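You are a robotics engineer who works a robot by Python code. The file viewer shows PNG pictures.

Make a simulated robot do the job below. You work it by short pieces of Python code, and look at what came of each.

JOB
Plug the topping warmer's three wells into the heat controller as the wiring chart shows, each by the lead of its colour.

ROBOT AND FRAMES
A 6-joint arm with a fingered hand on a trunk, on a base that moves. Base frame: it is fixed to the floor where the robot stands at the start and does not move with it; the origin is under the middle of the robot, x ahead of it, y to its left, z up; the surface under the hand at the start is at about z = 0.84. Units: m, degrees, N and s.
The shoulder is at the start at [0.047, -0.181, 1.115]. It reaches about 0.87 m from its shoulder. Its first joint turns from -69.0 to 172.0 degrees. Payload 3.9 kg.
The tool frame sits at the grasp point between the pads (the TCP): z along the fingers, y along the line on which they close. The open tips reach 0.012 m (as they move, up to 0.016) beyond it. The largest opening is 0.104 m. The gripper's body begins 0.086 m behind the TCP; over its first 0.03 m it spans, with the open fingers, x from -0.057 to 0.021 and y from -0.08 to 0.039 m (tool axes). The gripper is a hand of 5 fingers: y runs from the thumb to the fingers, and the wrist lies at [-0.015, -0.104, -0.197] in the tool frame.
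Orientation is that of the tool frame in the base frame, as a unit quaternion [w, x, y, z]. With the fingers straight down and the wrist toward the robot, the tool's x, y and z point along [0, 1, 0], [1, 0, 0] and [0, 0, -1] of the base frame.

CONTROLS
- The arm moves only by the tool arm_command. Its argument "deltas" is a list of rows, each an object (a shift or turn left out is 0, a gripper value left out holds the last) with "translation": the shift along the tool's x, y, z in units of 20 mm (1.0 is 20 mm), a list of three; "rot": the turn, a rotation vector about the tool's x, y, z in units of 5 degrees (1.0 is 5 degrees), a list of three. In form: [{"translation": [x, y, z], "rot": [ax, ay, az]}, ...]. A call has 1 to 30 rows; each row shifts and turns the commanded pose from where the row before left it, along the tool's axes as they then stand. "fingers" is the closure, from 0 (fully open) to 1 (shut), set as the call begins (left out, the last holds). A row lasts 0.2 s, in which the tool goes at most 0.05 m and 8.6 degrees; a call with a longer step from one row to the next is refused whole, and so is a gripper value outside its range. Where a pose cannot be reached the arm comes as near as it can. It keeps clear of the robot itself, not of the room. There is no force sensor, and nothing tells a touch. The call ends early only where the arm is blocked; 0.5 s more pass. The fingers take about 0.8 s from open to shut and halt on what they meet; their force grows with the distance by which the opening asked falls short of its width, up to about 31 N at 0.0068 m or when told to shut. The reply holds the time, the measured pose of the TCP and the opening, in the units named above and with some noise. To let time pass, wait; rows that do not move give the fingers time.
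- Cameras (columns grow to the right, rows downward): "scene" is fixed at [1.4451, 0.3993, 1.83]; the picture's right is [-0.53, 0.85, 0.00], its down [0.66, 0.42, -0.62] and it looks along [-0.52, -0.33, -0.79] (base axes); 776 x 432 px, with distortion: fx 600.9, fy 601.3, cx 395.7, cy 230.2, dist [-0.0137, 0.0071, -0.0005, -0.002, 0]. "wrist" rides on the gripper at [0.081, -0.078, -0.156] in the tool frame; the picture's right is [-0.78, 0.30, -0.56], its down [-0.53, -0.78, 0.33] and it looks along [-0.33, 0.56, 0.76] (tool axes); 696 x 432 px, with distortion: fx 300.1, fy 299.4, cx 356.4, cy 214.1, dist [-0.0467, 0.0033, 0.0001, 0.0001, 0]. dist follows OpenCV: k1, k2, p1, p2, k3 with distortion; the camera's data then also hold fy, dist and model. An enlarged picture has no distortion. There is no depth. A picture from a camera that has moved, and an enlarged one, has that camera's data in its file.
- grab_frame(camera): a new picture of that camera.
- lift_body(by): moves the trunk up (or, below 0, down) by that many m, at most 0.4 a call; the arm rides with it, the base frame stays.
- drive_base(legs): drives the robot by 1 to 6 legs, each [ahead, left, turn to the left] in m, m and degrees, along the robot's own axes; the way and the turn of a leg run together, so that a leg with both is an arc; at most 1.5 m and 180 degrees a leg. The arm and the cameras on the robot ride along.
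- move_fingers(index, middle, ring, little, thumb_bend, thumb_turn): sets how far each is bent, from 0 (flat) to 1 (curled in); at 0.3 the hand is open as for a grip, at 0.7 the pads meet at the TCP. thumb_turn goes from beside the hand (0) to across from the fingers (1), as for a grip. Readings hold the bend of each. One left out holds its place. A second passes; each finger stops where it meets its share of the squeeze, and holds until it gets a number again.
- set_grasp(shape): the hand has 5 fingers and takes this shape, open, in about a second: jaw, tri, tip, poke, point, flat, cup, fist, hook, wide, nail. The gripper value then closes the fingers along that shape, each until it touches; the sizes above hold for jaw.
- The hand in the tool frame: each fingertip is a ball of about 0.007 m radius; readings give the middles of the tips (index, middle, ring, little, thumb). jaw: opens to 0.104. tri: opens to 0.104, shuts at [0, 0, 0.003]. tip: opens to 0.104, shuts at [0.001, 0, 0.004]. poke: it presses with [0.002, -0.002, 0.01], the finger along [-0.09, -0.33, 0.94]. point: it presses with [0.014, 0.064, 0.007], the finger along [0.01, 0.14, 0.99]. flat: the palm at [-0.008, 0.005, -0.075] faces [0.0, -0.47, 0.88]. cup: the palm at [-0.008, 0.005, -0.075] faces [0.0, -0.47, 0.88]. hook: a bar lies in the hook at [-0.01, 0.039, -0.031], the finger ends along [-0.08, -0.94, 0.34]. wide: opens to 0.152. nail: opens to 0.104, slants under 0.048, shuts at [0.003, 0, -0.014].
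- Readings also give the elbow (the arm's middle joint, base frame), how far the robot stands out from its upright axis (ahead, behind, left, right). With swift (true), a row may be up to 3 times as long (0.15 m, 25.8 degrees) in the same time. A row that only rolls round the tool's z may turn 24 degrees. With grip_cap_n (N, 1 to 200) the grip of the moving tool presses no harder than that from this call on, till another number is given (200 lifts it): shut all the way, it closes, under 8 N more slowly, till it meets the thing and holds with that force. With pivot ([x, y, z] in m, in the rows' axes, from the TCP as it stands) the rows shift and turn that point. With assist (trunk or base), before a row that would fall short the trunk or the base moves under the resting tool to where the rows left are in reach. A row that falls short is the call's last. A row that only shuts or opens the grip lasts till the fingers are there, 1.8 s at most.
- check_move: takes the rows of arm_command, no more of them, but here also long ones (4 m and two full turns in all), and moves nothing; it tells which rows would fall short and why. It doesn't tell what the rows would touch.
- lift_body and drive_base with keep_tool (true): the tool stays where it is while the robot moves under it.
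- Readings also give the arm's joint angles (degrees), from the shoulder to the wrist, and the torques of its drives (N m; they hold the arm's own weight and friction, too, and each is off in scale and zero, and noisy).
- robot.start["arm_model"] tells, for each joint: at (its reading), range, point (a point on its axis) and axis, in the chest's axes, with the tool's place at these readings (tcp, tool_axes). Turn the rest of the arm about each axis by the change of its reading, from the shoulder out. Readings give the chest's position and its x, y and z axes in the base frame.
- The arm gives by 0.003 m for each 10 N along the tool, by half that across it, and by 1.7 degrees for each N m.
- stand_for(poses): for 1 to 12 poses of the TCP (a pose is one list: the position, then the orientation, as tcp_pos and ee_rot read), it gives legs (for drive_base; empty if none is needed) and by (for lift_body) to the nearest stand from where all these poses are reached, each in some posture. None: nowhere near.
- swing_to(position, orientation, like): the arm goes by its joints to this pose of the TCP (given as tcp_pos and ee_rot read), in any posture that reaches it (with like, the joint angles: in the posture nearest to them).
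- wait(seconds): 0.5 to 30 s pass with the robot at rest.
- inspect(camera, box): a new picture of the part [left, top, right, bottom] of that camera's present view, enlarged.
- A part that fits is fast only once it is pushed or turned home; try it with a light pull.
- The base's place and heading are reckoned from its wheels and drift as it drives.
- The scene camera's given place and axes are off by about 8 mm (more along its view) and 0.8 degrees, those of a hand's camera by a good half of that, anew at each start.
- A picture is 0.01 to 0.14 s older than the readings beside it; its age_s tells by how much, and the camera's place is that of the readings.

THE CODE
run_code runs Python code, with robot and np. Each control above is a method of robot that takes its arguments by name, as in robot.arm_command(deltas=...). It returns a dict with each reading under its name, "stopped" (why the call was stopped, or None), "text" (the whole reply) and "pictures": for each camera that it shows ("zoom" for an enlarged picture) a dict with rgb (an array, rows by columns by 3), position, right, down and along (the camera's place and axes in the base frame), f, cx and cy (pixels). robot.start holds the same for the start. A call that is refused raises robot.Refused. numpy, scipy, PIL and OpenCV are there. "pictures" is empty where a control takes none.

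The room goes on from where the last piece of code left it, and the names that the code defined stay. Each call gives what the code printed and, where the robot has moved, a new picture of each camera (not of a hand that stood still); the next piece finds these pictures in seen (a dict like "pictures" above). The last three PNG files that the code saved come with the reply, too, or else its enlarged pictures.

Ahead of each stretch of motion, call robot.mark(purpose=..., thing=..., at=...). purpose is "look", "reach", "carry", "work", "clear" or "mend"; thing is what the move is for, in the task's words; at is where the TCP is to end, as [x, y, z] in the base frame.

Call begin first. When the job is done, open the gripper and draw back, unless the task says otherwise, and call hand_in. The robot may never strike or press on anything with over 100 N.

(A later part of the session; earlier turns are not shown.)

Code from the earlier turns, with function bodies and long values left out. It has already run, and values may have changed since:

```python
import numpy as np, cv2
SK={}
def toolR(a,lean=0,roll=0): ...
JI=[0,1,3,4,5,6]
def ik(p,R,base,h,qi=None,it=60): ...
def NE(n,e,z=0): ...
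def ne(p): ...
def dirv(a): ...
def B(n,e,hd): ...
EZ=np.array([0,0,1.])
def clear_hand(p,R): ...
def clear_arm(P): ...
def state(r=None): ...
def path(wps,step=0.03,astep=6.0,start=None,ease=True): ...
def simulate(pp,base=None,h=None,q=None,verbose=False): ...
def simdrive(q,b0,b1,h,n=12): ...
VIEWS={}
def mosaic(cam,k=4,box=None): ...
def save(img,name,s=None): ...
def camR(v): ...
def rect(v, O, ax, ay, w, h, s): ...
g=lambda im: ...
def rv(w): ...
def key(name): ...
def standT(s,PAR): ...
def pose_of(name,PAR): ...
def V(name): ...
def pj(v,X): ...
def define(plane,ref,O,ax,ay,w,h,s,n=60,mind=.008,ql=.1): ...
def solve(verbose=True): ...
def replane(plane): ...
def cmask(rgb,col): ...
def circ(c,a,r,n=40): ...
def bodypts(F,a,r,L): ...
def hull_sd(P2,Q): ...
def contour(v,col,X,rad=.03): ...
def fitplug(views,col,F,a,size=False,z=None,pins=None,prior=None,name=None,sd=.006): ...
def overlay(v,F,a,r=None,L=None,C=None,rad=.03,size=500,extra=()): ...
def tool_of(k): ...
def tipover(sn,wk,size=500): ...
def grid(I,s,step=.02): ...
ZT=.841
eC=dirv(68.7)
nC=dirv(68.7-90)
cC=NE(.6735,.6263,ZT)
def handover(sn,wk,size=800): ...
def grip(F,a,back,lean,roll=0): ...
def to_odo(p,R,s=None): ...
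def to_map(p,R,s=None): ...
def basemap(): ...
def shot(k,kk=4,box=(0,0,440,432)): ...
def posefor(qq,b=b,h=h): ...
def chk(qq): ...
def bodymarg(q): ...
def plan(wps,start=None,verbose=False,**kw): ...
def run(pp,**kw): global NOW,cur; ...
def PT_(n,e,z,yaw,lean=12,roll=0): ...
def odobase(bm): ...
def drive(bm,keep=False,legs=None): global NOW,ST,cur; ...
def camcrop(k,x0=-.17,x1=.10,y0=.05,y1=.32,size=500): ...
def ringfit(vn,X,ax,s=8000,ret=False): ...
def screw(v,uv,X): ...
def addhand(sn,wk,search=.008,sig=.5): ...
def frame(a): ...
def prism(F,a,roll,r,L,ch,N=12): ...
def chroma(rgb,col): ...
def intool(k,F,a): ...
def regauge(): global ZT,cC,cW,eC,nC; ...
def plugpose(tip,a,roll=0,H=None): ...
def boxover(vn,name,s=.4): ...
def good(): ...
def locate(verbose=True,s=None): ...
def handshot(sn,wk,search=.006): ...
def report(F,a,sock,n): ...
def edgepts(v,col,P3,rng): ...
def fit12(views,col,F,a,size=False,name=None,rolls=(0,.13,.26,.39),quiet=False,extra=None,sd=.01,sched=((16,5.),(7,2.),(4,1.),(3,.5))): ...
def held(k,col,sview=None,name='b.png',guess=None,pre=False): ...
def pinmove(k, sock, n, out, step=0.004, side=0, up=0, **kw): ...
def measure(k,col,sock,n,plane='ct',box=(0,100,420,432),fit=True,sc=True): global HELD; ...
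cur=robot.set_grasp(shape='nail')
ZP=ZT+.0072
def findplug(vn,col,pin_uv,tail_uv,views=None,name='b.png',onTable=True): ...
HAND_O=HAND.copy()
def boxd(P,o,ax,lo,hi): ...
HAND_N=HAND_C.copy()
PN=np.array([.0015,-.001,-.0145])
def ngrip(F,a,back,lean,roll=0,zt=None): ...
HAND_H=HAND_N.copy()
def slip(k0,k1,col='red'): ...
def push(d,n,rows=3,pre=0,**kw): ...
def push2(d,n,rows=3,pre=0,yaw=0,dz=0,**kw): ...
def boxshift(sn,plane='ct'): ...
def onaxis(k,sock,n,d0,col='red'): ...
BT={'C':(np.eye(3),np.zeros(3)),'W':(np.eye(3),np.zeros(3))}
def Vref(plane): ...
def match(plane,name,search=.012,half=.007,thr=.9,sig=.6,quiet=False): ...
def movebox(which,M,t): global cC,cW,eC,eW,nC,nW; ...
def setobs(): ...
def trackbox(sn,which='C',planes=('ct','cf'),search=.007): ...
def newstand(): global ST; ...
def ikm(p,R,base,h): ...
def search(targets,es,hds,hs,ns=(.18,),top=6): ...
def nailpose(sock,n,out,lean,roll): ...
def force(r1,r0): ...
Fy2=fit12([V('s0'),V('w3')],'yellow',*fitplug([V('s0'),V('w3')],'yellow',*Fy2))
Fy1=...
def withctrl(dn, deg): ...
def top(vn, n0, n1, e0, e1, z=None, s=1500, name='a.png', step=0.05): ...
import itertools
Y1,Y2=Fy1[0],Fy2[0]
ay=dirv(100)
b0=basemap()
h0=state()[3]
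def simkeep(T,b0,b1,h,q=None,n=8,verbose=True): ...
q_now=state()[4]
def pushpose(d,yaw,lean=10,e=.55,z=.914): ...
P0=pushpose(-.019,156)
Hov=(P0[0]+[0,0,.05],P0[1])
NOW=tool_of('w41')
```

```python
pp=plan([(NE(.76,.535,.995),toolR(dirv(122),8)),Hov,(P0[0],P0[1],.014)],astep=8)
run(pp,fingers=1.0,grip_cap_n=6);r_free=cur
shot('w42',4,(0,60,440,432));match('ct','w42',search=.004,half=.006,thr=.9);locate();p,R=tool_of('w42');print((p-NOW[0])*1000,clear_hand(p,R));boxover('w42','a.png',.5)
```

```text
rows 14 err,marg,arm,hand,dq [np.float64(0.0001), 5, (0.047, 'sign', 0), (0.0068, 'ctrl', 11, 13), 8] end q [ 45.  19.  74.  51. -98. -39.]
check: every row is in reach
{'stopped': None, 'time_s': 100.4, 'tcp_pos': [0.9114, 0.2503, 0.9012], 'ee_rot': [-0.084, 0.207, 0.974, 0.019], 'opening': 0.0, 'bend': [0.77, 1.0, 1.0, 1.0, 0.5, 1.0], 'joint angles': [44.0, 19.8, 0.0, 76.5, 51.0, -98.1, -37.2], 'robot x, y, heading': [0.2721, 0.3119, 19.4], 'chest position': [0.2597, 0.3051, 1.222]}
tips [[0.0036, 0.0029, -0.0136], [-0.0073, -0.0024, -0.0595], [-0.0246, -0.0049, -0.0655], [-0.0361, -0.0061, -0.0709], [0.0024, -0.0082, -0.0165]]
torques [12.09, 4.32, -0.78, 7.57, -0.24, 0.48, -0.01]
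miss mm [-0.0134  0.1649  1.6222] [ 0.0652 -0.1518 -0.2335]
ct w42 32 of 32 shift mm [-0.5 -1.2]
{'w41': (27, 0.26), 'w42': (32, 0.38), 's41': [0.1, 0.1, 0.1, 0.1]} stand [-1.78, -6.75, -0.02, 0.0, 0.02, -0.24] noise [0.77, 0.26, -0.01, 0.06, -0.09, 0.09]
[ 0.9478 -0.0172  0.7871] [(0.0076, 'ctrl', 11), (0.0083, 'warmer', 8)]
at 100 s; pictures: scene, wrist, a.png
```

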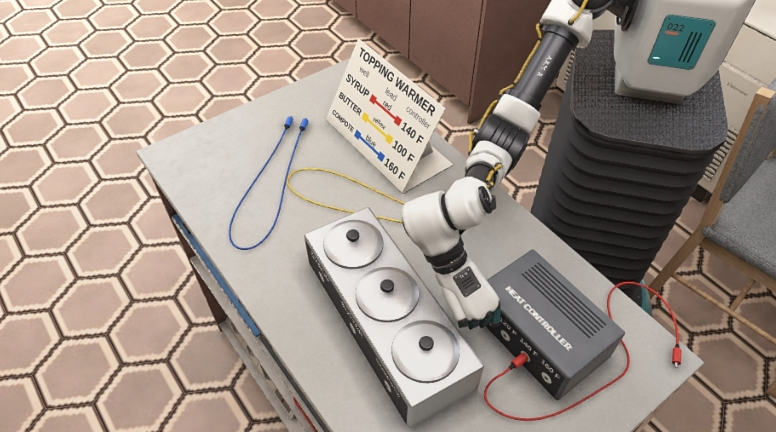

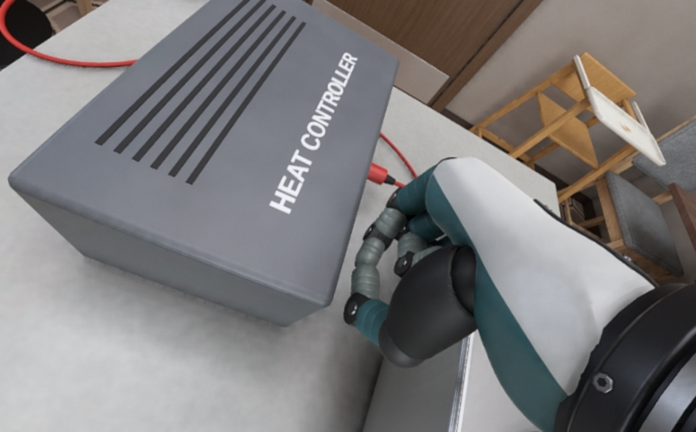

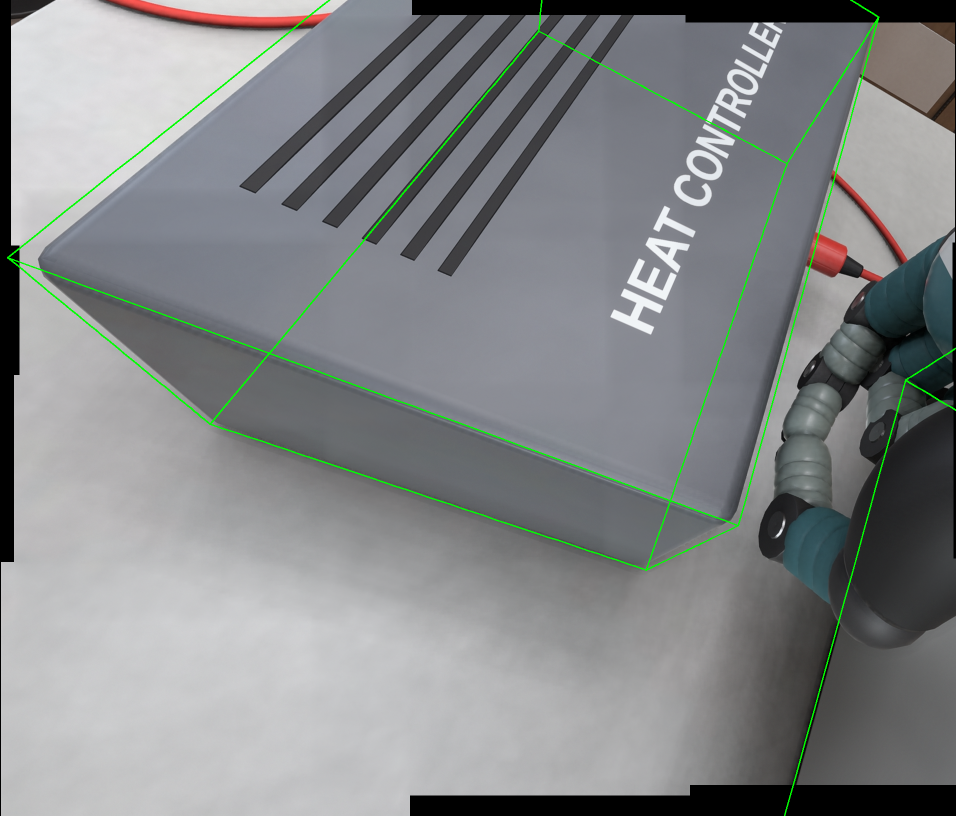

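```python
P1=pushpose(.021,150)
robot.mark(purpose='work',thing='heat controller (ease its corner back to make room at 100 F)',at=to_odo(*P1)[0].tolist())
pp=path([(P1[0],P1[1],.006)],start=NOW);run(pp);print('force',force(cur,r_free))
VIEWS['s43']=mosaic('scene',4,(440,220,720,432));save(VIEWS['s43'],'a.png')
```

```text
{'stopped': None, 'time_s': 102.3, 'tcp_pos': [0.8733, 0.2569, 0.9018], 'ee_rot': [-0.08, 0.258, 0.963, 0.021], 'opening': 0.0, 'bend': [0.77, 1.0, 1.0, 1.0, 0.5, 1.0], 'joint angles': [34.6, 20.1, 0.0, 92.9, 49.7, -97.5, -25.3], 'robot x, y, heading': [0.2721, 0.3119, 19.4], 'chest position': [0.2615, 0.3038, 1.2213]}
tips [[0.0036, 0.0029, -0.0136], [-0.0073, -0.0024, -0.0595], [-0.0246, -0.0049, -0.0655], [-0.0361, -0.0061, -0.0709], [0.0024, -0.0082, -0.0165]]
torques [9.05, -3.41, -0.23, 7.17, 2.06, -0.34, 0.27]
miss mm [ 1.1925 -3.7277  2.3324] [-0.2981 -0.3984 -0.2276]
force [-11.    6.   -4.2]
at 102 s; pictures: scene, wrist, a.png
```

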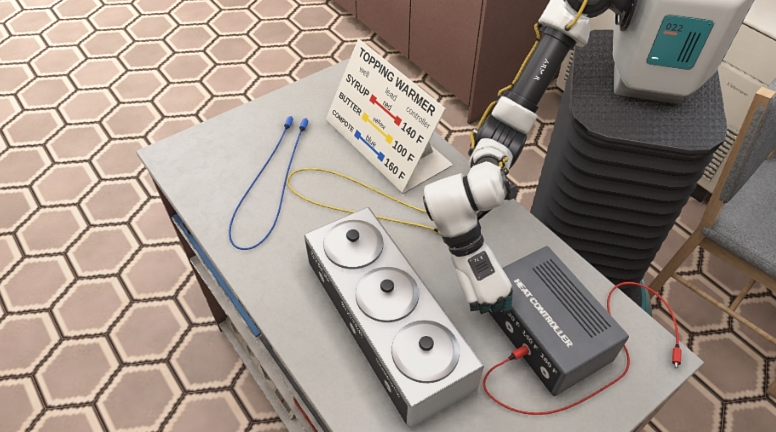

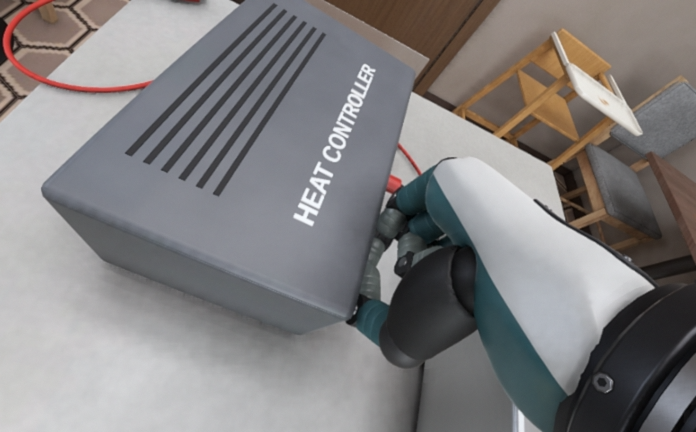

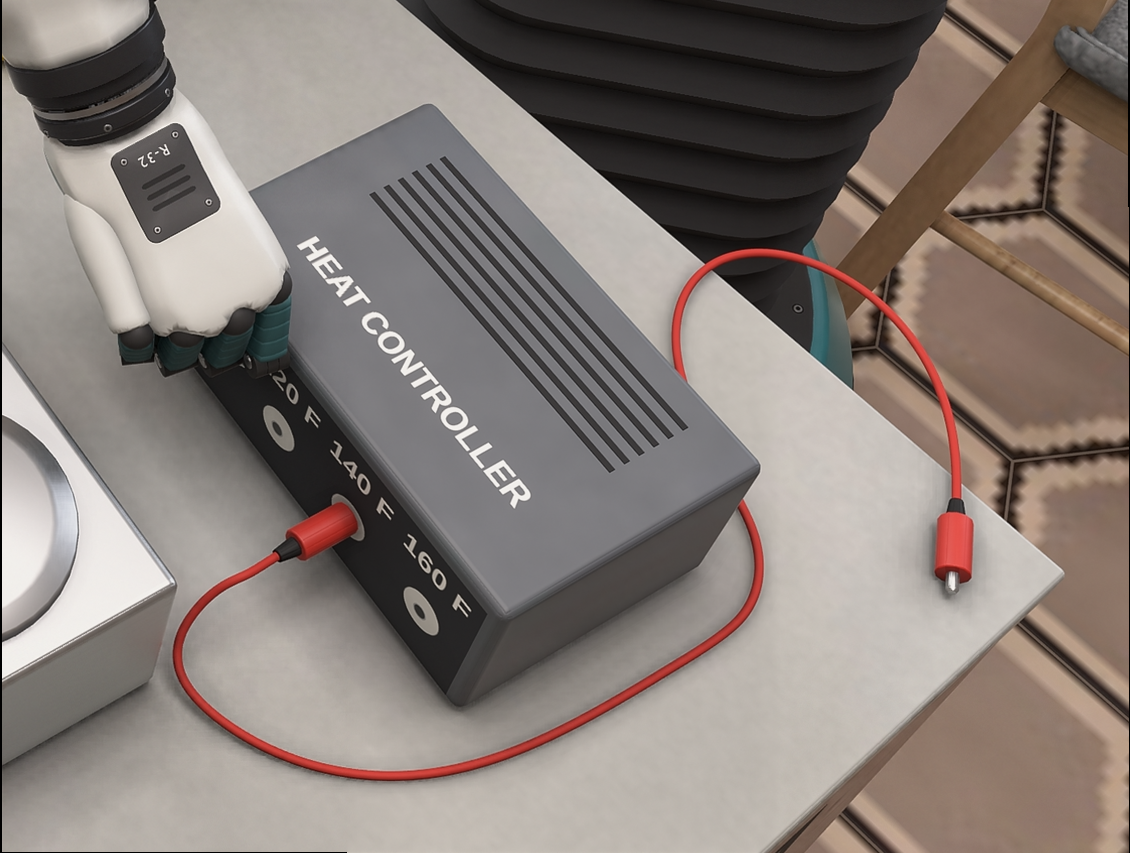

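```python
cC_start=cC.copy()
M,t,c=withctrl(.025,-10);movebox('C',M,t)
trackbox('s43','C',search=.012)
trackbox('s43','C',search=.003)
print({k:ne(SK[k]) for k in SK},np.degrees(np.arctan2(nC[1],nC[0])),'centre moved',np.linalg.norm(cC-cC_start),BT['C'][1],np.degrees(np.arctan2(BT['C'][0][1,0],BT['C'][0][0,0])))
boxover('s43','a.png',1)
for lean in(0,3,5,10):
    print('  lean',lean,[clear_hand(*nailpose(SK['100'],nC,o,lean,0))[0] for o in(.018+.0094+.008,.018+.003,.0405,.028)])
```

```text
C moved mm [-3.23 -8.66] deg 2.61 39 res 0.17
C moved mm [0.01 0.  ] deg 0.04 50 res 0.07
C moved mm [ 0. -0.] deg 0.00 50 res 0.06
C moved mm [-0. -0.] deg 0.00 50 res 0.06
{'syrup': array([0.9376, 0.307 , 0.8769]), 'butter': array([0.9511, 0.4317, 0.8769]), 'compote': array([0.9645, 0.5562, 0.8769]), '100': array([0.7191, 0.5437, 0.8771]), '120': array([0.7247, 0.5934, 0.877 ]), '140': array([0.7304, 0.6431, 0.8769]), '160': array([0.7362, 0.6929, 0.8767])} -27.539385216044664 centre moved 0.013970395970677583 [-0.0475  0.101   0.    ] -6.161635878498607
  lean 0 [(0.0149, 'warmer', 8), (0.003, 'ctrl', 2), (0.0098, 'warmer', 8), (0.0095, 'ctrl', 3)]
  lean 3 [(0.0106, 'warmer', 10), (0.0055, 'ctrl', 2), (0.0068, 'warmer', 10), (0.0125, 'ctrl', 2)]
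  lean 5 [(0.0077, 'warmer', 10), (0.0072, 'ctrl', 2), (0.0039, 'warmer', 10), (0.014, 'warmer', 10)]
  lean 10 [(0.0004, 'warmer', 10), (0.0105, 'ctrl', 0), (-0.0033, 'warmer', 10), (0.0071, 'warmer', 10)]
at 102 s; pictures: a.png
```

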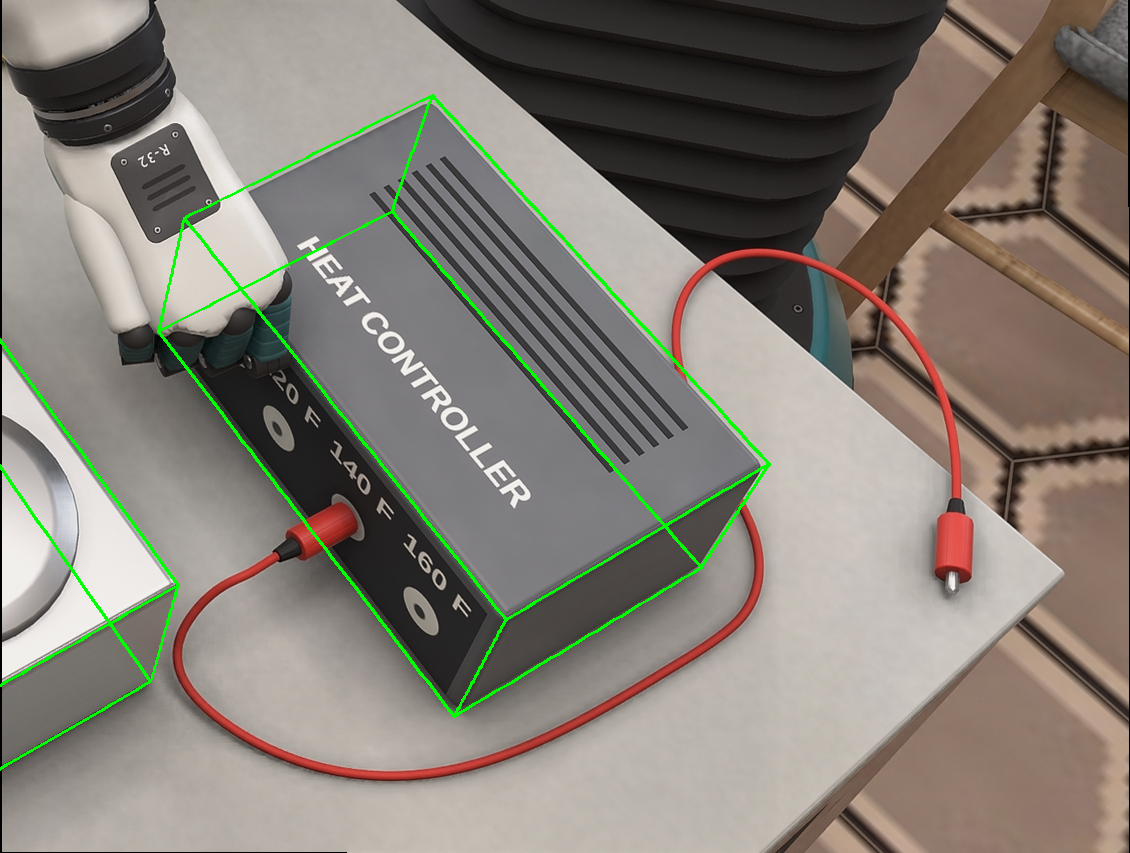

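```python
newstand();BN=B(.145,.385,3);b0=basemap();q_now=state()[4]
def gatherpose(F,a,gapoff,lean=4,back=.017,zt=.011,tip=np.array([0,-.059,.002])):
    # thumb tip of the open hand at gapoff (toward -y) from the plug's axis
    R=toolR(np.array(a)*[1,1,0],lean,0);c=np.array(F)-np.array(a)*back-R[:,1]*gapoff;c[2]=ZT+zt;return c-R@tip,R
G2=gatherpose(Y2,ay,.0187);HAND=HAND_O;print(ne(G2[0]),clear_hand(*G2))
for end in((.735,.55,.99,135),(.73,.55,.99,125),(.72,.54,.99,120),(.715,.54,.99,115)):
    print(end);HAND=HAND_O
    pp=path([(NOW[0]+.012*nC+[0,0,.008],NOW[1],.012),(NOW[0]+.016*nC+[0,0,.05],NOW[1],.025),PT_(*end,6)],start=NOW,astep=8);q=simulate(pp,b0)
    T=simdrive(q,b0,BN,h0);q=simulate(path([(G2[0]+[0,0,.05],G2[1]),G2],start=T,astep=8),BN,h0,q)
```

```text
[0.7001 0.3607 0.8505] [(0.0182, 'table', 1), (0.0459, 'warmer', 8)]
(0.735, 0.55, 0.99, 135)
rows 5 err,marg,arm,hand,dq [np.float64(0.0001), 12, (0.05, 'sign', 3), (-0.0053, 'ctrl', 1, 0), 8] end q [  41.   18.  101.   39. -103.  -10.]
drive [(-0.007, 'sign'), (0.067, 'warmer', 1)] end tcp [0.761 0.379 0.99 ]
rows 6 err,marg,arm,hand,dq [0, 12, (-0.007, 'sign', 0), (0.0182, 'table', 1, 6), 7] end q [ 15.  11. 111.  18. -86.   0.]
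(0.73, 0.55, 0.99, 125)
rows 7 err,marg,arm,hand,dq [0, 12, (0.051, 'sign', 3), (-0.0053, 'ctrl', 1, 0), 7] end q [  38.   15.  105.   31. -103.   -2.]
drive [(0.006, 'sign'), (0.0664, 'warmer', 1)] end tcp [0.756 0.381 0.99 ]
rows 6 err,marg,arm,hand,dq [0, 12, (0.005, 'sign', 1), (0.0182, 'table', 1, 6), 6] end q [ 15.  11. 111.  18. -86.   0.]
(0.72, 0.54, 0.99, 120)
rows 7 err,marg,arm,hand,dq [np.float64(0.0001), 11, (0.05, 'sign', 3), (-0.0053, 'ctrl', 1, 0), 8] end q [  36.   15.  109.   27. -104.    3.]
drive [(0.011, 'sign'), (0.0677, 'ctrl', 1)] end tcp [0.744 0.374 0.99 ]
rows 6 err,marg,arm,hand,dq [0, 11, (0.007, 'sign', 1), (0.0182, 'table', 1, 6), 5] end q [ 15.  11. 111.  18. -86.   0.]
(0.715, 0.54, 0.99, 115)
rows 8 err,marg,arm,hand,dq [0, 10, (0.05, 'sign', 3), (-0.0053, 'ctrl', 1, 0), 8] end q [  35.   13.  111.   22. -105.    6.]
drive [(0.023, 'sign'), (0.0673, 'ctrl', 1)] end tcp [0.739 0.375 0.99 ]
rows 5 err,marg,arm,hand,dq [0, 10, (0.013, 'sign', 4), (0.0182, 'table', 1, 5), 6] end q [ 15.  11. 111.  18. -86.   0.]
at 102 s; pictures: none, as the robot has not moved
```

```python
HAND=HAND_H
Tins=[nailpose(SK['100'],nC,.040,3,0),nailpose(SK['100'],nC,.021,3,0)];Tins.append((Tins[0][0]+[0,0,.11],Tins[0][1]))
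G1=gatherpose(Y1,ay,.0187);Pk=[G2,(G2[0]+[0,0,.06],G2[1]),(G2[0]+[0,0,-.017],G2[1]),G1,(G1[0]+[0,0,-.017],G1[1]),(G1[0]+[0,0,.06],G1[1])]
res=[]
for n_,e_,hd,h in itertools.product((.13,.15,.17,.185),(.38,.41,.44,.47),(-15,-10,-5,0,5),(.06,.1026,.14)):
    if np.hypot(n_+.15,e_-.53)<.32:continue
    b=B(n_,e_,hd);o=[];q=np.array([50,-5,0,60,30,-90,-50.])
    for T in Tins+Pk:
        q,e,m,P=ik(*T,b,h,q)
        if e>1e-3:break
        o.append((min(m,bodymarg(q)*2,q[3]-15),clear_arm(P)[0],np.round(q[JI]).tolist()))
    else:
        res.append((round(min(min(x[0] for x in o)*.003,min(x[1] for x in o[3:6])),3),n_,e_,hd,h,round(min(x[0] for x in o)),[x[1] for x in o],o[0][2],o[5][2]))
for r_ in sorted(res,reverse=True)[:12]:print(r_)
q,e,m,P=ik(*G2,BN,h0,np.array([15,11,0,111,18,-86,0.]));print([ne(p) for p in P])
```

```text
(np.float64(0.031), 0.17, 0.47, -10, 0.14, 10, [0.084, 0.091, 0.145, 0.033, 0.039, 0.032, 0.012, 0.013, 0.029], [47.0, -9.0, 56.0, 29.0, -89.0, -63.0], [13.0, 6.0, 102.0, 21.0, -80.0, -15.0])
(0.028, 0.15, 0.41, -5, 0.14, 11, [0.084, 0.091, 0.133, 0.028, 0.035, 0.029, 0.01, 0.011, 0.027], [54.0, -8.0, 43.0, 29.0, -81.0, -61.0], [15.0, 2.0, 99.0, 15.0, -78.0, -12.0])
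(np.float64(0.028), 0.15, 0.41, -5, 0.1026, 9, [0.084, 0.091, 0.124, 0.03, 0.032, 0.029, 0.009, 0.011, 0.021], [53.0, -9.0, 56.0, 28.0, -89.0, -56.0], [18.0, 3.0, 106.0, 15.0, -86.0, -10.0])
(0.027, 0.17, 0.44, -5, 0.14, 12, [0.084, 0.091, 0.135, 0.027, 0.031, 0.028, 0.008, 0.009, 0.022], [45.0, -7.0, 59.0, 29.0, -89.0, -59.0], [11.0, 7.0, 105.0, 19.0, -79.0, -10.0])
(0.026, 0.185, 0.44, -5, 0.14, 10, [0.084, 0.091, 0.134, 0.026, 0.03, 0.028, 0.007, 0.009, 0.021], [42.0, -7.0, 65.0, 28.0, -91.0, -58.0], [8.0, 7.0, 108.0, 19.0, -80.0, -10.0])
(np.float64(0.025), 0.185, 0.47, -10, 0.14, 8, [0.084, 0.091, 0.133, 0.033, 0.038, 0.032, 0.012, 0.013, 0.028], [44.0, -9.0, 62.0, 28.0, -92.0, -61.0], [11.0, 6.0, 105.0, 21.0, -81.0, -15.0])
(np.float64(0.025), 0.17, 0.41, -5, 0.14, 8, [0.084, 0.091, 0.128, 0.029, 0.035, 0.029, 0.01, 0.011, 0.026], [48.0, -9.0, 54.0, 27.0, -86.0, -59.0], [12.0, 1.0, 103.0, 14.0, -80.0, -12.0])
(0.024, 0.17, 0.47, -5, 0.14, 10, [0.084, 0.091, 0.135, 0.024, 0.028, 0.027, 0.006, 0.007, 0.02], [43.0, -3.0, 64.0, 32.0, -91.0, -59.0], [9.0, 14.0, 106.0, 25.0, -78.0, -9.0])
(0.023, 0.185, 0.47, -5, 0.14, 8, [0.084, 0.091, 0.125, 0.023, 0.026, 0.026, 0.005, 0.006, 0.018], [40.0, -4.0, 69.0, 31.0, -93.0, -58.0], [6.0, 14.0, 109.0, 24.0, -78.0, -8.0])
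(0.023, 0.185, 0.38, 0, 0.1026, 8, [0.084, 0.079, 0.107, 0.023, 0.026, 0.026, 0.006, 0.007, 0.013], [44.0, -9.0, 71.0, 25.0, -94.0, -50.0], [11.0, 2.0, 115.0, 11.0, -87.0, -5.0])
(0.023, 0.17, 0.38, 0, 0.1026, 10, [0.084, 0.089, 0.106, 0.023, 0.025, 0.025, 0.006, 0.007, 0.013], [47.0, -8.0, 66.0, 27.0, -92.0, -51.0], [13.0, 3.0, 112.0, 12.0, -86.0, -5.0])
(0.022, 0.185, 0.38, 0, 0.14, 10, [0.084, 0.091, 0.108, 0.022, 0.028, 0.024, 0.006, 0.007, 0.02], [43.0, -8.0, 63.0, 26.0, -87.0, -54.0], [8.0, 2.0, 108.0, 11.0, -79.0, -7.0])
[array([0.2105, 0.2932, 1.2203]), array([0.2387, 0.2295, 1.2203]), array([0.3538, 0.2109, 0.9091]), array([0.4422, 0.2518, 0.9376]), array([0.6254, 0.2823, 1.0462]), array([0.6521, 0.302 , 1.0024])]
at 102 s; pictures: none, as the robot has not moved
```

```python
BN=B(.16,.42,-4)
for end in((.715,.54,.985,120),(.70,.545,.985,122),(.69,.55,.985,122),(.70,.55,.985,128)):
    print(end);HAND=HAND_O
    pp=path([(NOW[0]+.012*nC+[0,0,.008],NOW[1],.012),(NOW[0]+.014*nC+[0,0,.05],NOW[1],.025),PT_(*end,6)],start=NOW,astep=8);q=simulate(pp,b0)
    T=simdrive(q,b0,BN,h0);q=simulate(path([(G2[0]+[0,0,.05],G2[1]),G2],start=T,astep=8),BN,h0,q)
for T in Tins:
    r_=ikm(*T,BN,h0);print(np.round(r_[0][JI]),bodymarg(r_[0]))
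```

```text
(0.715, 0.54, 0.985, 120)
rows 7 err,marg,arm,hand,dq [np.float64(0.0001), 11, (0.05, 'sign', 3), (-0.0053, 'ctrl', 1, 0), 8] end q [  35.   15.  110.   27. -104.    3.]
drive [(0.003, 'sign'), (0.0607, 'warmer', 1)] end tcp [0.748 0.338 0.985]
rows 5 err,marg,arm,hand,dq [0, 11, (0.003, 'sign', 0), (0.0182, 'table', 1, 5), 5] end q [ 16.   6. 111.  17. -89.  -7.]
(0.7, 0.545, 0.985, 122)
rows 7 err,marg,arm,hand,dq [np.float64(0.0001), 9, (0.051, 'sign', 3), (-0.0053, 'ctrl', 1, 0), 9] end q [  34.   13.  112.   26. -106.    2.]
drive [(0.011, 'sign'), (0.0579, 'ctrl', 1)] end tcp [0.736 0.348 0.985]
rows 5 err,marg,arm,hand,dq [0, 9, (0.011, 'sign', 0), (0.0182, 'table', 1, 5), 5] end q [ 16.   6. 111.  17. -89.  -7.]
(0.69, 0.55, 0.985, 122)
rows 7 err,marg,arm,hand,dq [np.float64(0.0001), 8, (0.051, 'sign', 3), (-0.0053, 'ctrl', 1, 0), 10] end q [  34.   11.  113.   24. -107.    2.]
drive [(0.021, 'sign'), (0.0577, 'ctrl', 1)] end tcp [0.729 0.357 0.985]
rows 5 err,marg,arm,hand,dq [0, 8, (0.021, 'sign', 0), (0.0182, 'table', 1, 5), 5] end q [ 16.   6. 111.  17. -89.  -7.]
(0.7, 0.55, 0.985, 128)
rows 6 err,marg,arm,hand,dq [0, 9, (0.05, 'sign', 3), (-0.0053, 'ctrl', 1, 0), 9] end q [  35.   14.  110.   31. -106.   -2.]
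drive [(0.007, 'sign'), (0.0577, 'ctrl', 1)] end tcp [0.738 0.353 0.985]
rows 5 err,marg,arm,hand,dq [0, 9, (0.007, 'sign', 0), (0.0182, 'table', 1, 5), 5] end q [ 16.   6. 111.  17. -89.  -7.]
[ 49.  -8.  63.  28. -93. -55.] 7.494245704891519
[ 45.  -9.  70.  27. -95. -54.] 6.061687840771366
[  56.   -8.   72.   29. -106.  -47.] 6.983790580891023
at 102 s; pictures: none, as the robot has not moved
```

```python
robot.mark(purpose='reach',thing='yellow lead, first plug',at=to_odo(*G2)[0].tolist())
pp=plan([(NOW[0]+.012*nC+[0,0,.008],NOW[1],.012),(NOW[0]+.012*nC+[0,0,.05],NOW[1],.025),PT_(.687,.556,.985,117,5)],astep=8)
q=simulate(pp,basemap());simdrive(q,basemap(),BN,h0)
run(pp,fingers=.5);TIPS={.5:cur['fingertips']}
```

```text
rows 8 err,marg,arm,hand,dq [np.float64(0.0001), 7, (0.051, 'sign', 3), (-0.0053, 'ctrl', 1, 0), 11] end q [  34.    6.  113.   16. -108.    2.]
check: every row is in reach
rows 8 err,marg,arm,hand,dq [np.float64(0.0001), 7, (0.051, 'sign', 3), (-0.0053, 'ctrl', 1, 0), 11] end q [  34.    6.  113.   16. -108.    2.]
drive [(0.043, 'sign'), (0.0576, 'ctrl', 1)] end tcp [0.729 0.364 0.985]
{'stopped': None, 'time_s': 104.4, 'tcp_pos': [0.8406, 0.2798, 0.986], 'ee_rot': [-0.035, 0.522, 0.852, 0.022], 'opening': 0.0516, 'bend': [0.56, 0.93, 0.95, 0.96, 0.38, 1.0], 'joint angles': [33.6, 5.7, 0.0, 114.9, 14.6, -108.6, 2.1], 'robot x, y, heading': [0.2721, 0.312, 19.4], 'chest position': [0.2576, 0.3071, 1.2213]}
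tips [[0.0011, 0.0328, -0.011], [-0.0092, -0.0043, -0.0474], [-0.0246, -0.0074, -0.0551], [-0.0358, -0.0084, -0.0626], [0.0001, -0.034, -0.0124]]
torques [10.99, 1.15, -0.14, 5.79, -0.39, 0.51, -0.1]
miss mm [-1.8514  0.424   1.0061] [-0.2074 -0.1438 -0.2277]
at 104 s; pictures: scene, wrist
```

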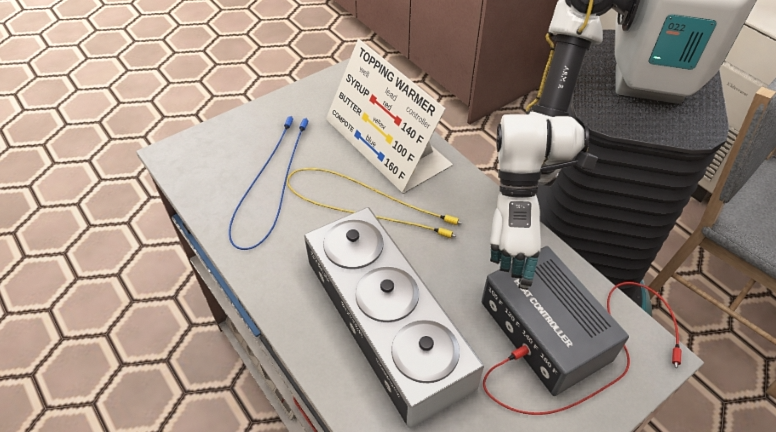

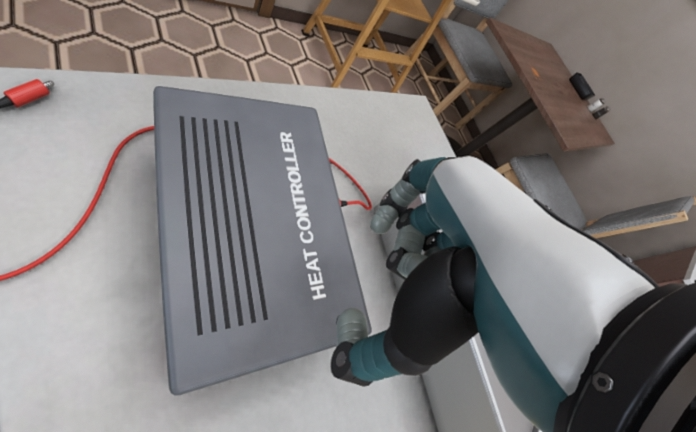

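```python
VIEWS['s44']=mosaic('scene',6,(400,190,529,262))
Y1n=fit12([V('s44')],'yellow',*Fy1,name='a.png',extra=lambda F,a:[(F[2]-ZP)/.001,a[2]/.03]);Y2n=fit12([V('s44')],'yellow',*Fy2,name='b.png',extra=lambda F,a:[(F[2]-ZP)/.001,a[2]/.03])
print((Y1n[0]-Y1)*1000,(Y2n[0]-Y2)*1000)
drive(BN)
shot('w45',3,(0,0,696,432));match('ct','w45',search=.012,half=.007,thr=.88);handshot('s45','w45',search=.008);locate()
NOW=tool_of('w45');print(ne(NOW[0]),ne(np.r_[basemap()[:2],0]),basemap()[2]);boxover('w45','c.png',.5)
```

```text
yellow front ne [0.6242 0.3353 0.8443] yaw 100.5 pitch -0.5 roll 0 r 0.00740 L 0.02790 cost 0.308 [102] [0. 0.]
yellow front ne [0.6567 0.3545 0.8444] yaw 103.7 pitch -4.3 roll 23 r 0.00740 L 0.02790 cost 0.424 [94] [-0.  0.]
[-0.3516 -0.0585 -0.2956] [-0.0498 -0.127  -0.0171]
legs [[  0.033   0.023 -23.164]]
{'stopped': None, 'time_s': 106.2, 'tcp_pos': [0.8131, 0.0908, 0.9862], 'ee_rot': [-0.03, 0.679, 0.733, 0.029], 'opening': 0.0516, 'bend': [0.56, 0.93, 0.95, 0.96, 0.38, 1.0], 'joint angles': [33.6, 5.7, 0.0, 114.9, 14.7, -108.7, 2.0], 'robot x, y, heading': [0.3023, 0.342, -3.2], 'chest position': [0.2873, 0.34, 1.2205]}
tips [[0.0011, 0.0328, -0.011], [-0.0092, -0.0043, -0.0474], [-0.0246, -0.0074, -0.0551], [-0.0358, -0.0084, -0.0626], [0.0001, -0.034, -0.0124]]
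[]
base ne [0.1594 0.4229 0.    ] -3.4357744056650987 tcp ne [0.7288 0.372  0.985 ] reading [0.7264 0.3693 0.9862]
ct w45 25 of 27 shift mm [ 1.3 -0.9]
{'w45': (25, 0.31), 's45': [0.2, 0.2, 0.2, 0.2]} stand [-1.63, -7.94, 0.04, -0.01, -0.0, -0.22] noise [0.04, -0.03, -0.06, -0.01, 0.07, -0.04]
[0.7279 0.3679 0.9855] [0.1604 0.4216 0.    ] -3.4206493446962503
at 106 s; pictures: scene, wrist, a.png, b.png, c.png
```

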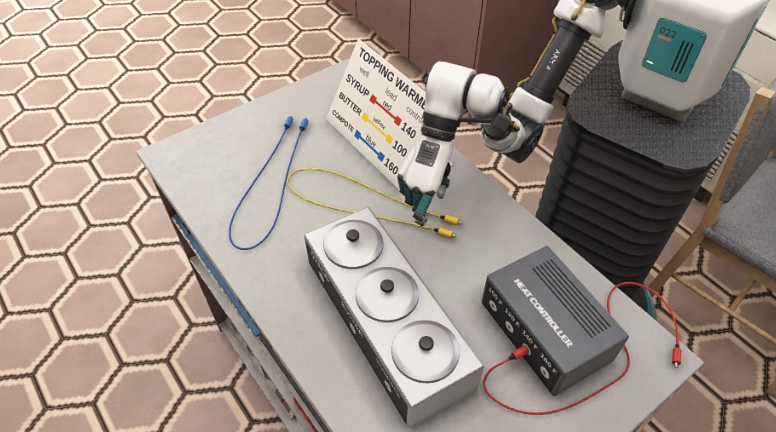

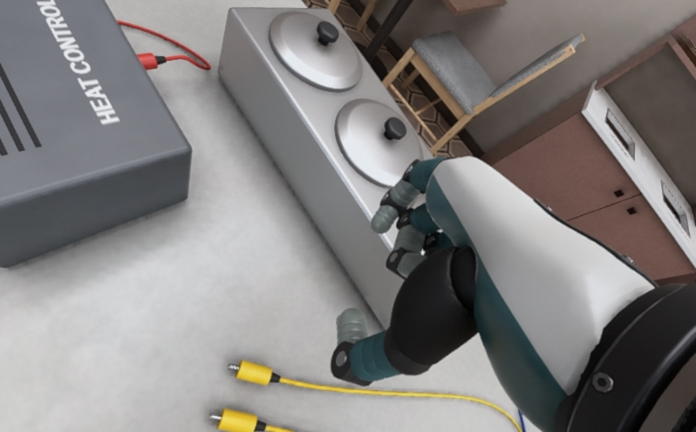

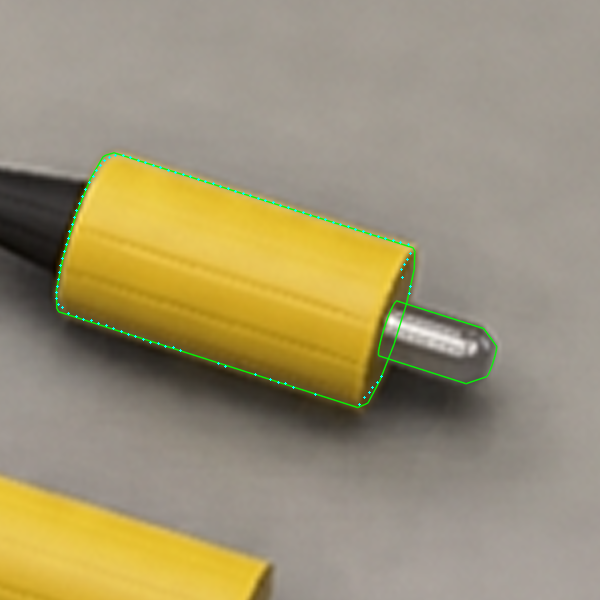

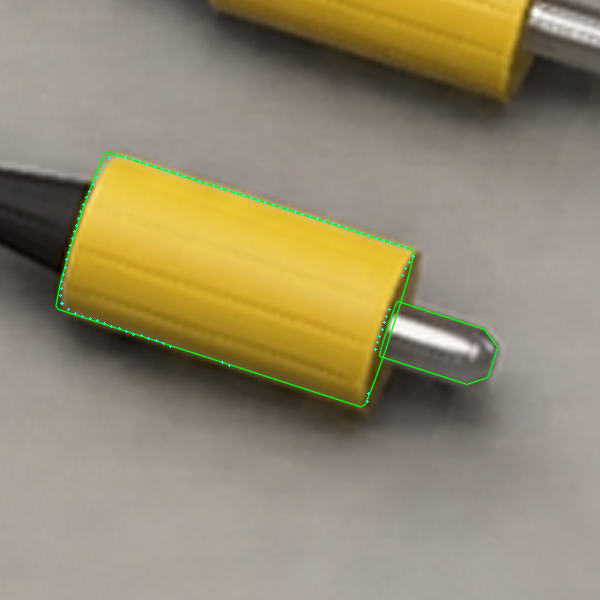

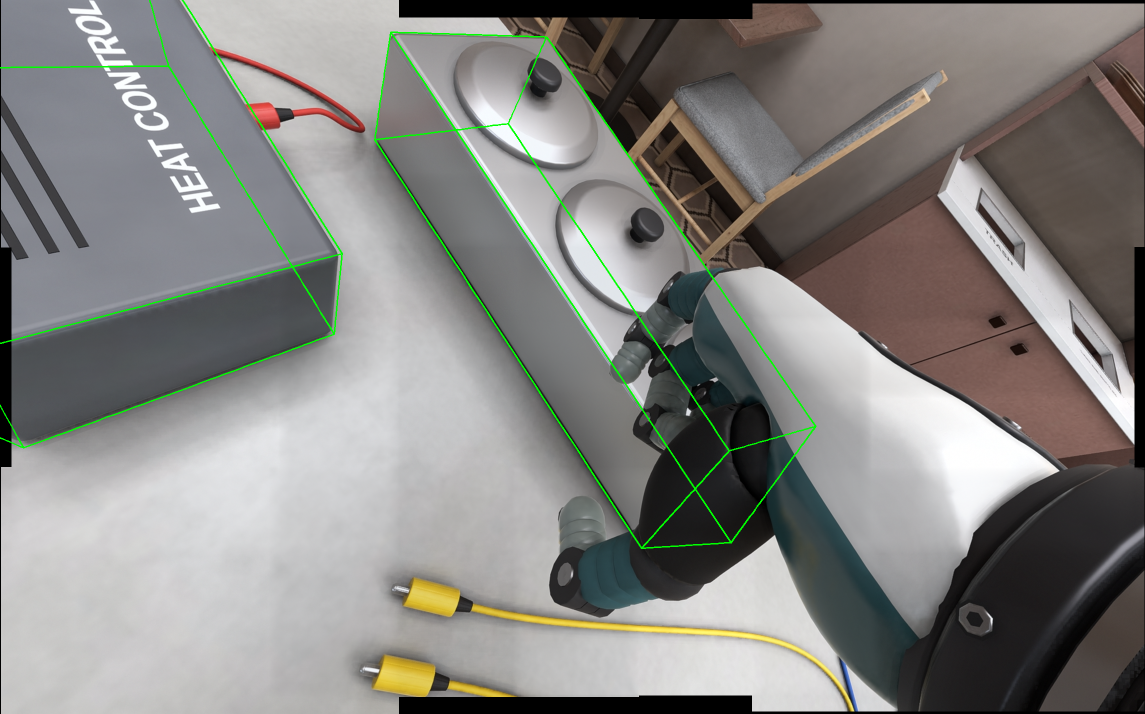

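```python
Y2n=fit12([V('s44'),V('w45')],'yellow',*Fy2,name=None);Y1n=fit12([V('s44'),V('w45')],'yellow',*Fy1,name=None)
HAND_OT=np.vstack([HAND_O,[[.003,.059,.003,.008],[0,-.059,.002,.008]]]);HAND=HAND_OT
G2=gatherpose(Y2,ay,.0187,back=.016);yv=dirv(10);R=G2[1]
Sw=G2[0]+.036*yv;Bk=Sw-.0435*yv+[0,0,.016]
pp=plan([(G2[0]+[0,0,.04],R,.03),(G2[0]+[0,0,.001],R,.013),(G2[0]+.004*yv,R,.004),(Sw,R,.009),(Sw-.012*yv+[0,0,.008],R,.012),(Bk,R,.016)],astep=8)
for p_,R_ in pp:
    t_=p_+R_@np.array([0,-.059,.002]);print(np.round([(t_-Y2)@yv,(t_-Y2)@ay,t_[2]-ZT],4),clear_hand(p_,R_))
```

```text
yellow front ne [0.6567 0.3547 0.8443] yaw 100.1 pitch 0.1 roll 20 r 0.00740 L 0.02790 cost 0.187 [90, 150] [0.4 0.1 0.3 0.1]
yellow front ne [0.6243 0.3352 0.8445] yaw 100.0 pitch 0.4 roll 1 r 0.00740 L 0.02790 cost 0.179 [98, 167] [0.4 0.2 0.3 0.1]
rows 15 err,marg,arm,hand,dq [np.float64(0.0001), 7, (0.022, 'sign', 15), (0.0022, 'table', 21, 8), 6] end q [ 16.   8. 115.  19. -91.  -5.]
check: every row is in reach
[ 0.0091 -0.0192  0.1461] [(0.051, 'warmer', 21), (0.0641, 'lids', 21)]
[-0.0025 -0.017   0.113 ] [(0.0364, 'warmer', 21), (0.0603, 'lids', 21)]
[-0.0121 -0.0156  0.084 ] [(0.0426, 'warmer', 21), (0.063, 'lids', 8)]
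[-0.0179 -0.0154  0.0606] [(0.0483, 'warmer', 8), (0.0517, 'table', 21)]
[-0.0187 -0.016   0.0428] [(0.034, 'table', 21), (0.0465, 'warmer', 8)]
[-0.0187 -0.016   0.0269] [(0.0181, 'table', 21), (0.0465, 'warmer', 8)]
[-0.0187 -0.016   0.0154] [(0.0067, 'table', 21), (0.0465, 'warmer', 8)]
[-0.0182 -0.016   0.0116] [(0.0028, 'table', 21), (0.0461, 'warmer', 8)]
[-0.0135 -0.016   0.011 ] [(0.0022, 'table', 21), (0.0424, 'warmer', 8)]
[-0.0043 -0.016   0.011 ] [(0.0022, 'table', 21), (0.035, 'warmer', 8)]
[ 0.0071 -0.016   0.011 ] [(0.0022, 'table', 21), (0.0259, 'warmer', 8)]
[ 0.0157 -0.016   0.011 ] [(0.0022, 'table', 21), (0.0191, 'warmer', 8)]
[ 0.0152 -0.016   0.0127] [(0.0039, 'table', 21), (0.0195, 'warmer', 8)]
[ 0.0035 -0.016   0.0197] [(0.011, 'table', 21), (0.0288, 'warmer', 8)]
[-0.0098 -0.016   0.024 ] [(0.0152, 'table', 21), (0.0394, 'warmer', 8)]
[-0.0262 -0.016   0.027 ] [(0.0182, 'table', 21), (0.0469, 'sign', 18)]
at 106 s; pictures: scene, wrist
```

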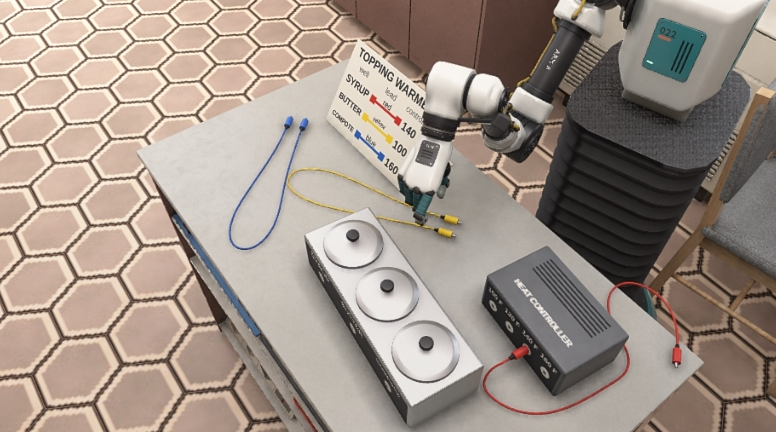

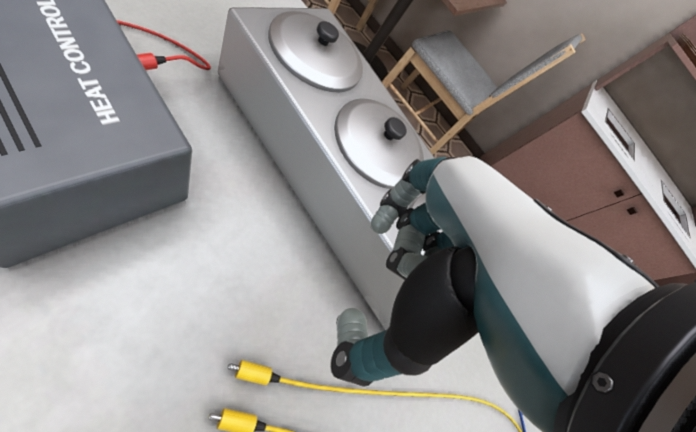

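```python
run(pp,fingers=0.0);TIPS[0]=cur['fingertips']
shot('w46',5,(120,150,440,432));VIEWS['s46']=mosaic('scene',6,(400,190,529,262));save(VIEWS['w46'],'a.png',.6);save(VIEWS['s46'],'b.png')
```

```text
{'stopped': None, 'time_s': 109.7, 'tcp_pos': [0.7783, 0.0939, 0.8679], 'ee_rot': [-0.026, 0.642, 0.765, 0.024], 'opening': 0.102, 'bend': [0.3, 0.93, 0.95, 0.96, 0.32, 0.97], 'joint angles': [15.5, 7.5, 0.0, 115.5, 17.9, -91.6, -4.8], 'robot x, y, heading': [0.3023, 0.342, -3.2], 'chest position': [0.2869, 0.3397, 1.2205]}
tips [[-0.0009, 0.0582, 0.0025], [-0.0092, -0.0043, -0.0474], [-0.0246, -0.0074, -0.0551], [-0.0358, -0.0084, -0.0626], [0.0, -0.0605, 0.0017]]
torques [8.37, 1.63, -0.31, 6.91, -0.5, 0.5, 0.06]
miss mm [0.6134 0.8433 1.4899] [ 0.0721 -0.1817 -0.2351]
at 110 s; pictures: scene, wrist, a.png, b.png
```

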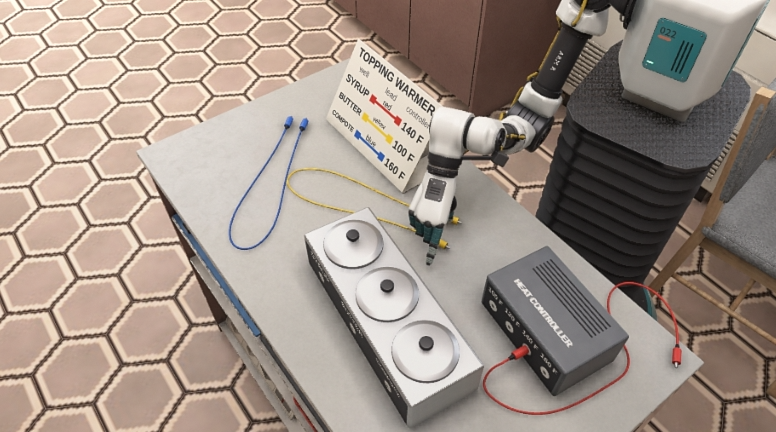

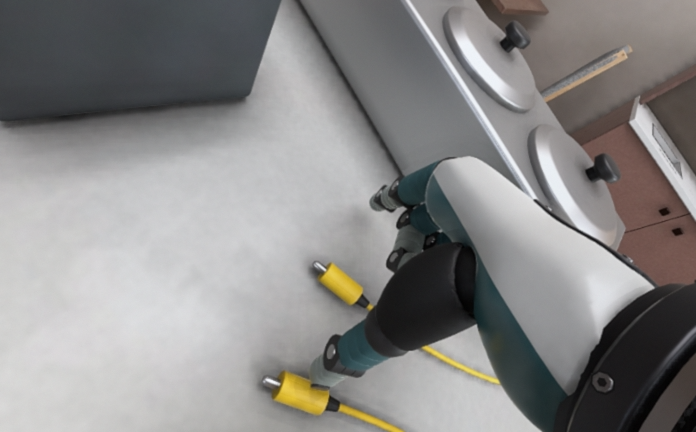

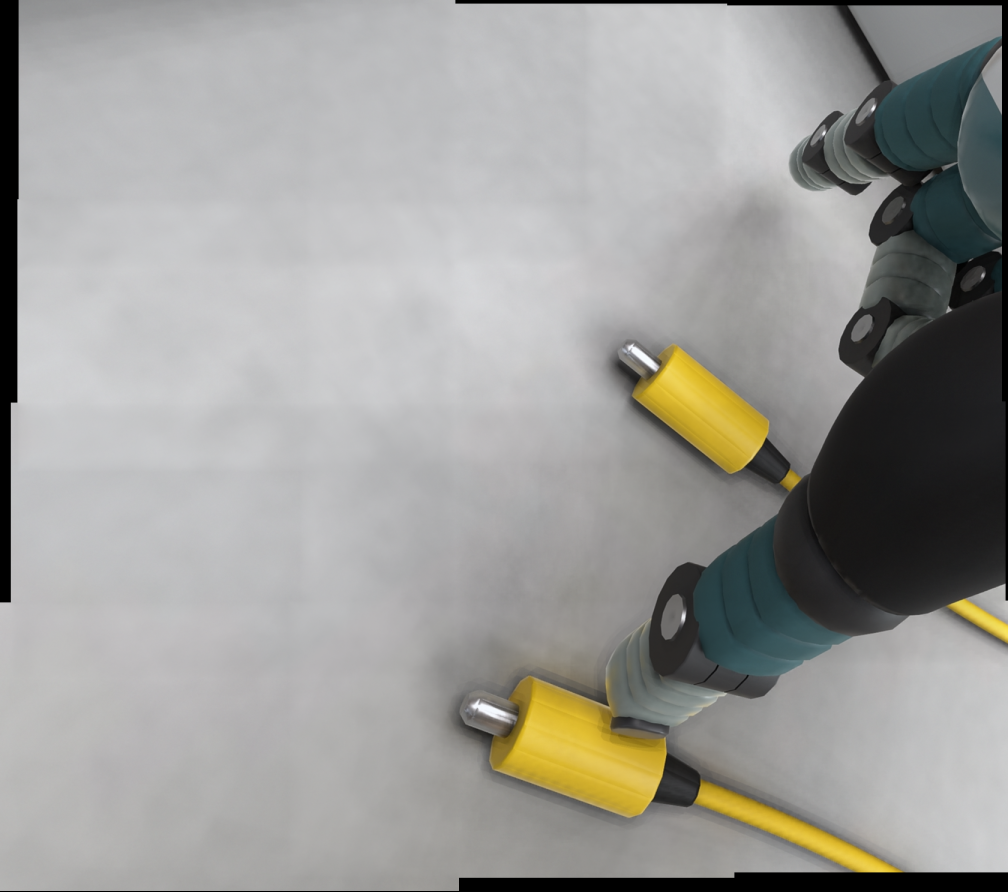

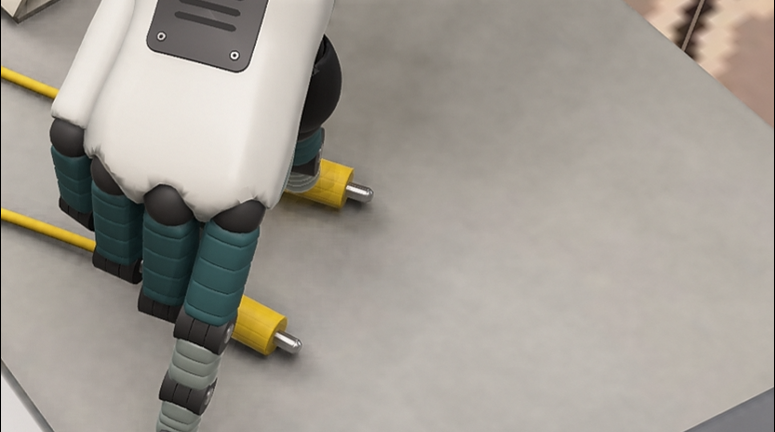

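```python
handshot('s46b','w46',search=.004);locate()
Y2=findplug('w46','yellow',(620/.6,345/.6),(755/.6,450/.6),name='a.png')
Y2=fit12([V('w46'),V('s46')],'yellow',*Y2,name='b.png')
Y1=fit12([V('w46')],'yellow',*Y1n,name=None,extra=lambda F,a:[(F[2]-ZP)/.001,a[2]/.03])
a2=Y2[1]*[1,1,0];a2/=np.linalg.norm(a2);y2v=np.cross(-EZ,a2);print('sep',(Y2[0]-.018*a2-(Y1[0]-.014*Y1[1]))@y2v)
HAND=HAND_N;Gp=ngrip(*Y2,back=.018,lean=4,zt=ZT+.0082);print(ne(Gp[0]),(Gp[0]-NOW[0])*1000)
print('knuckle to y1 axis',np.linalg.norm(np.cross(Gp[0]+Gp[1]@HAND_N[11,:3]-Y1[0],Y1[1]))-.0174)
pp=plan([(Gp[0]+[0,0,.02],Gp[1],.008),(Gp[0],Gp[1],.008)],astep=5)
```

```text
{'w45': (25, 0.31), 's45': [0.2, 0.2, 0.2, 0.2], 's46b': [0.1, 0.2, 0.1, 0.1]} stand [-2.32, -8.0, 0.21, -0.02, 0.01, -0.24] noise [-0.01, 0.23, -0.85, -0.01, 0.02, 0.0]
yellow front [0.7708 0.1005 0.8455] ne [0.6836 0.3701 0.8455] yaw 88.4 pitch -0.3 r 0.0073 L 0.0278
yellow front ne [0.684  0.3701 0.8447] yaw 88.8 pitch 0.6 roll 25 r 0.00740 L 0.02790 cost 0.121 [308] [ 0. -0.]
yellow front ne [0.6841 0.3701 0.8446] yaw 88.7 pitch 0.4 roll 15 r 0.00740 L 0.02790 cost 0.129 [307, 63] [ 0.1  0.1 -0.   0.5]
yellow front ne [0.6229 0.3353 0.8469] yaw 100.1 pitch 2.6 roll 0 r 0.00740 L 0.02790 cost 0.253 [306] [ 0.1 -0.1]
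sep 0.06658399162807786
[0.6913 0.353  0.8311] [ -3.3714  -3.7286 -35.3644]
knuckle to y1 axis 0.005682227588275319
rows 5 err,marg,arm,hand,dq [np.float64(0.0001), 24, (0.022, 'sign', 0), (0.0067, 'table', 11, 5), 5] end q [ 12.   4. 112.   8. -84.   2.]
check: every row is in reach
at 110 s; pictures: scene, wrist, a.png, b.png
```

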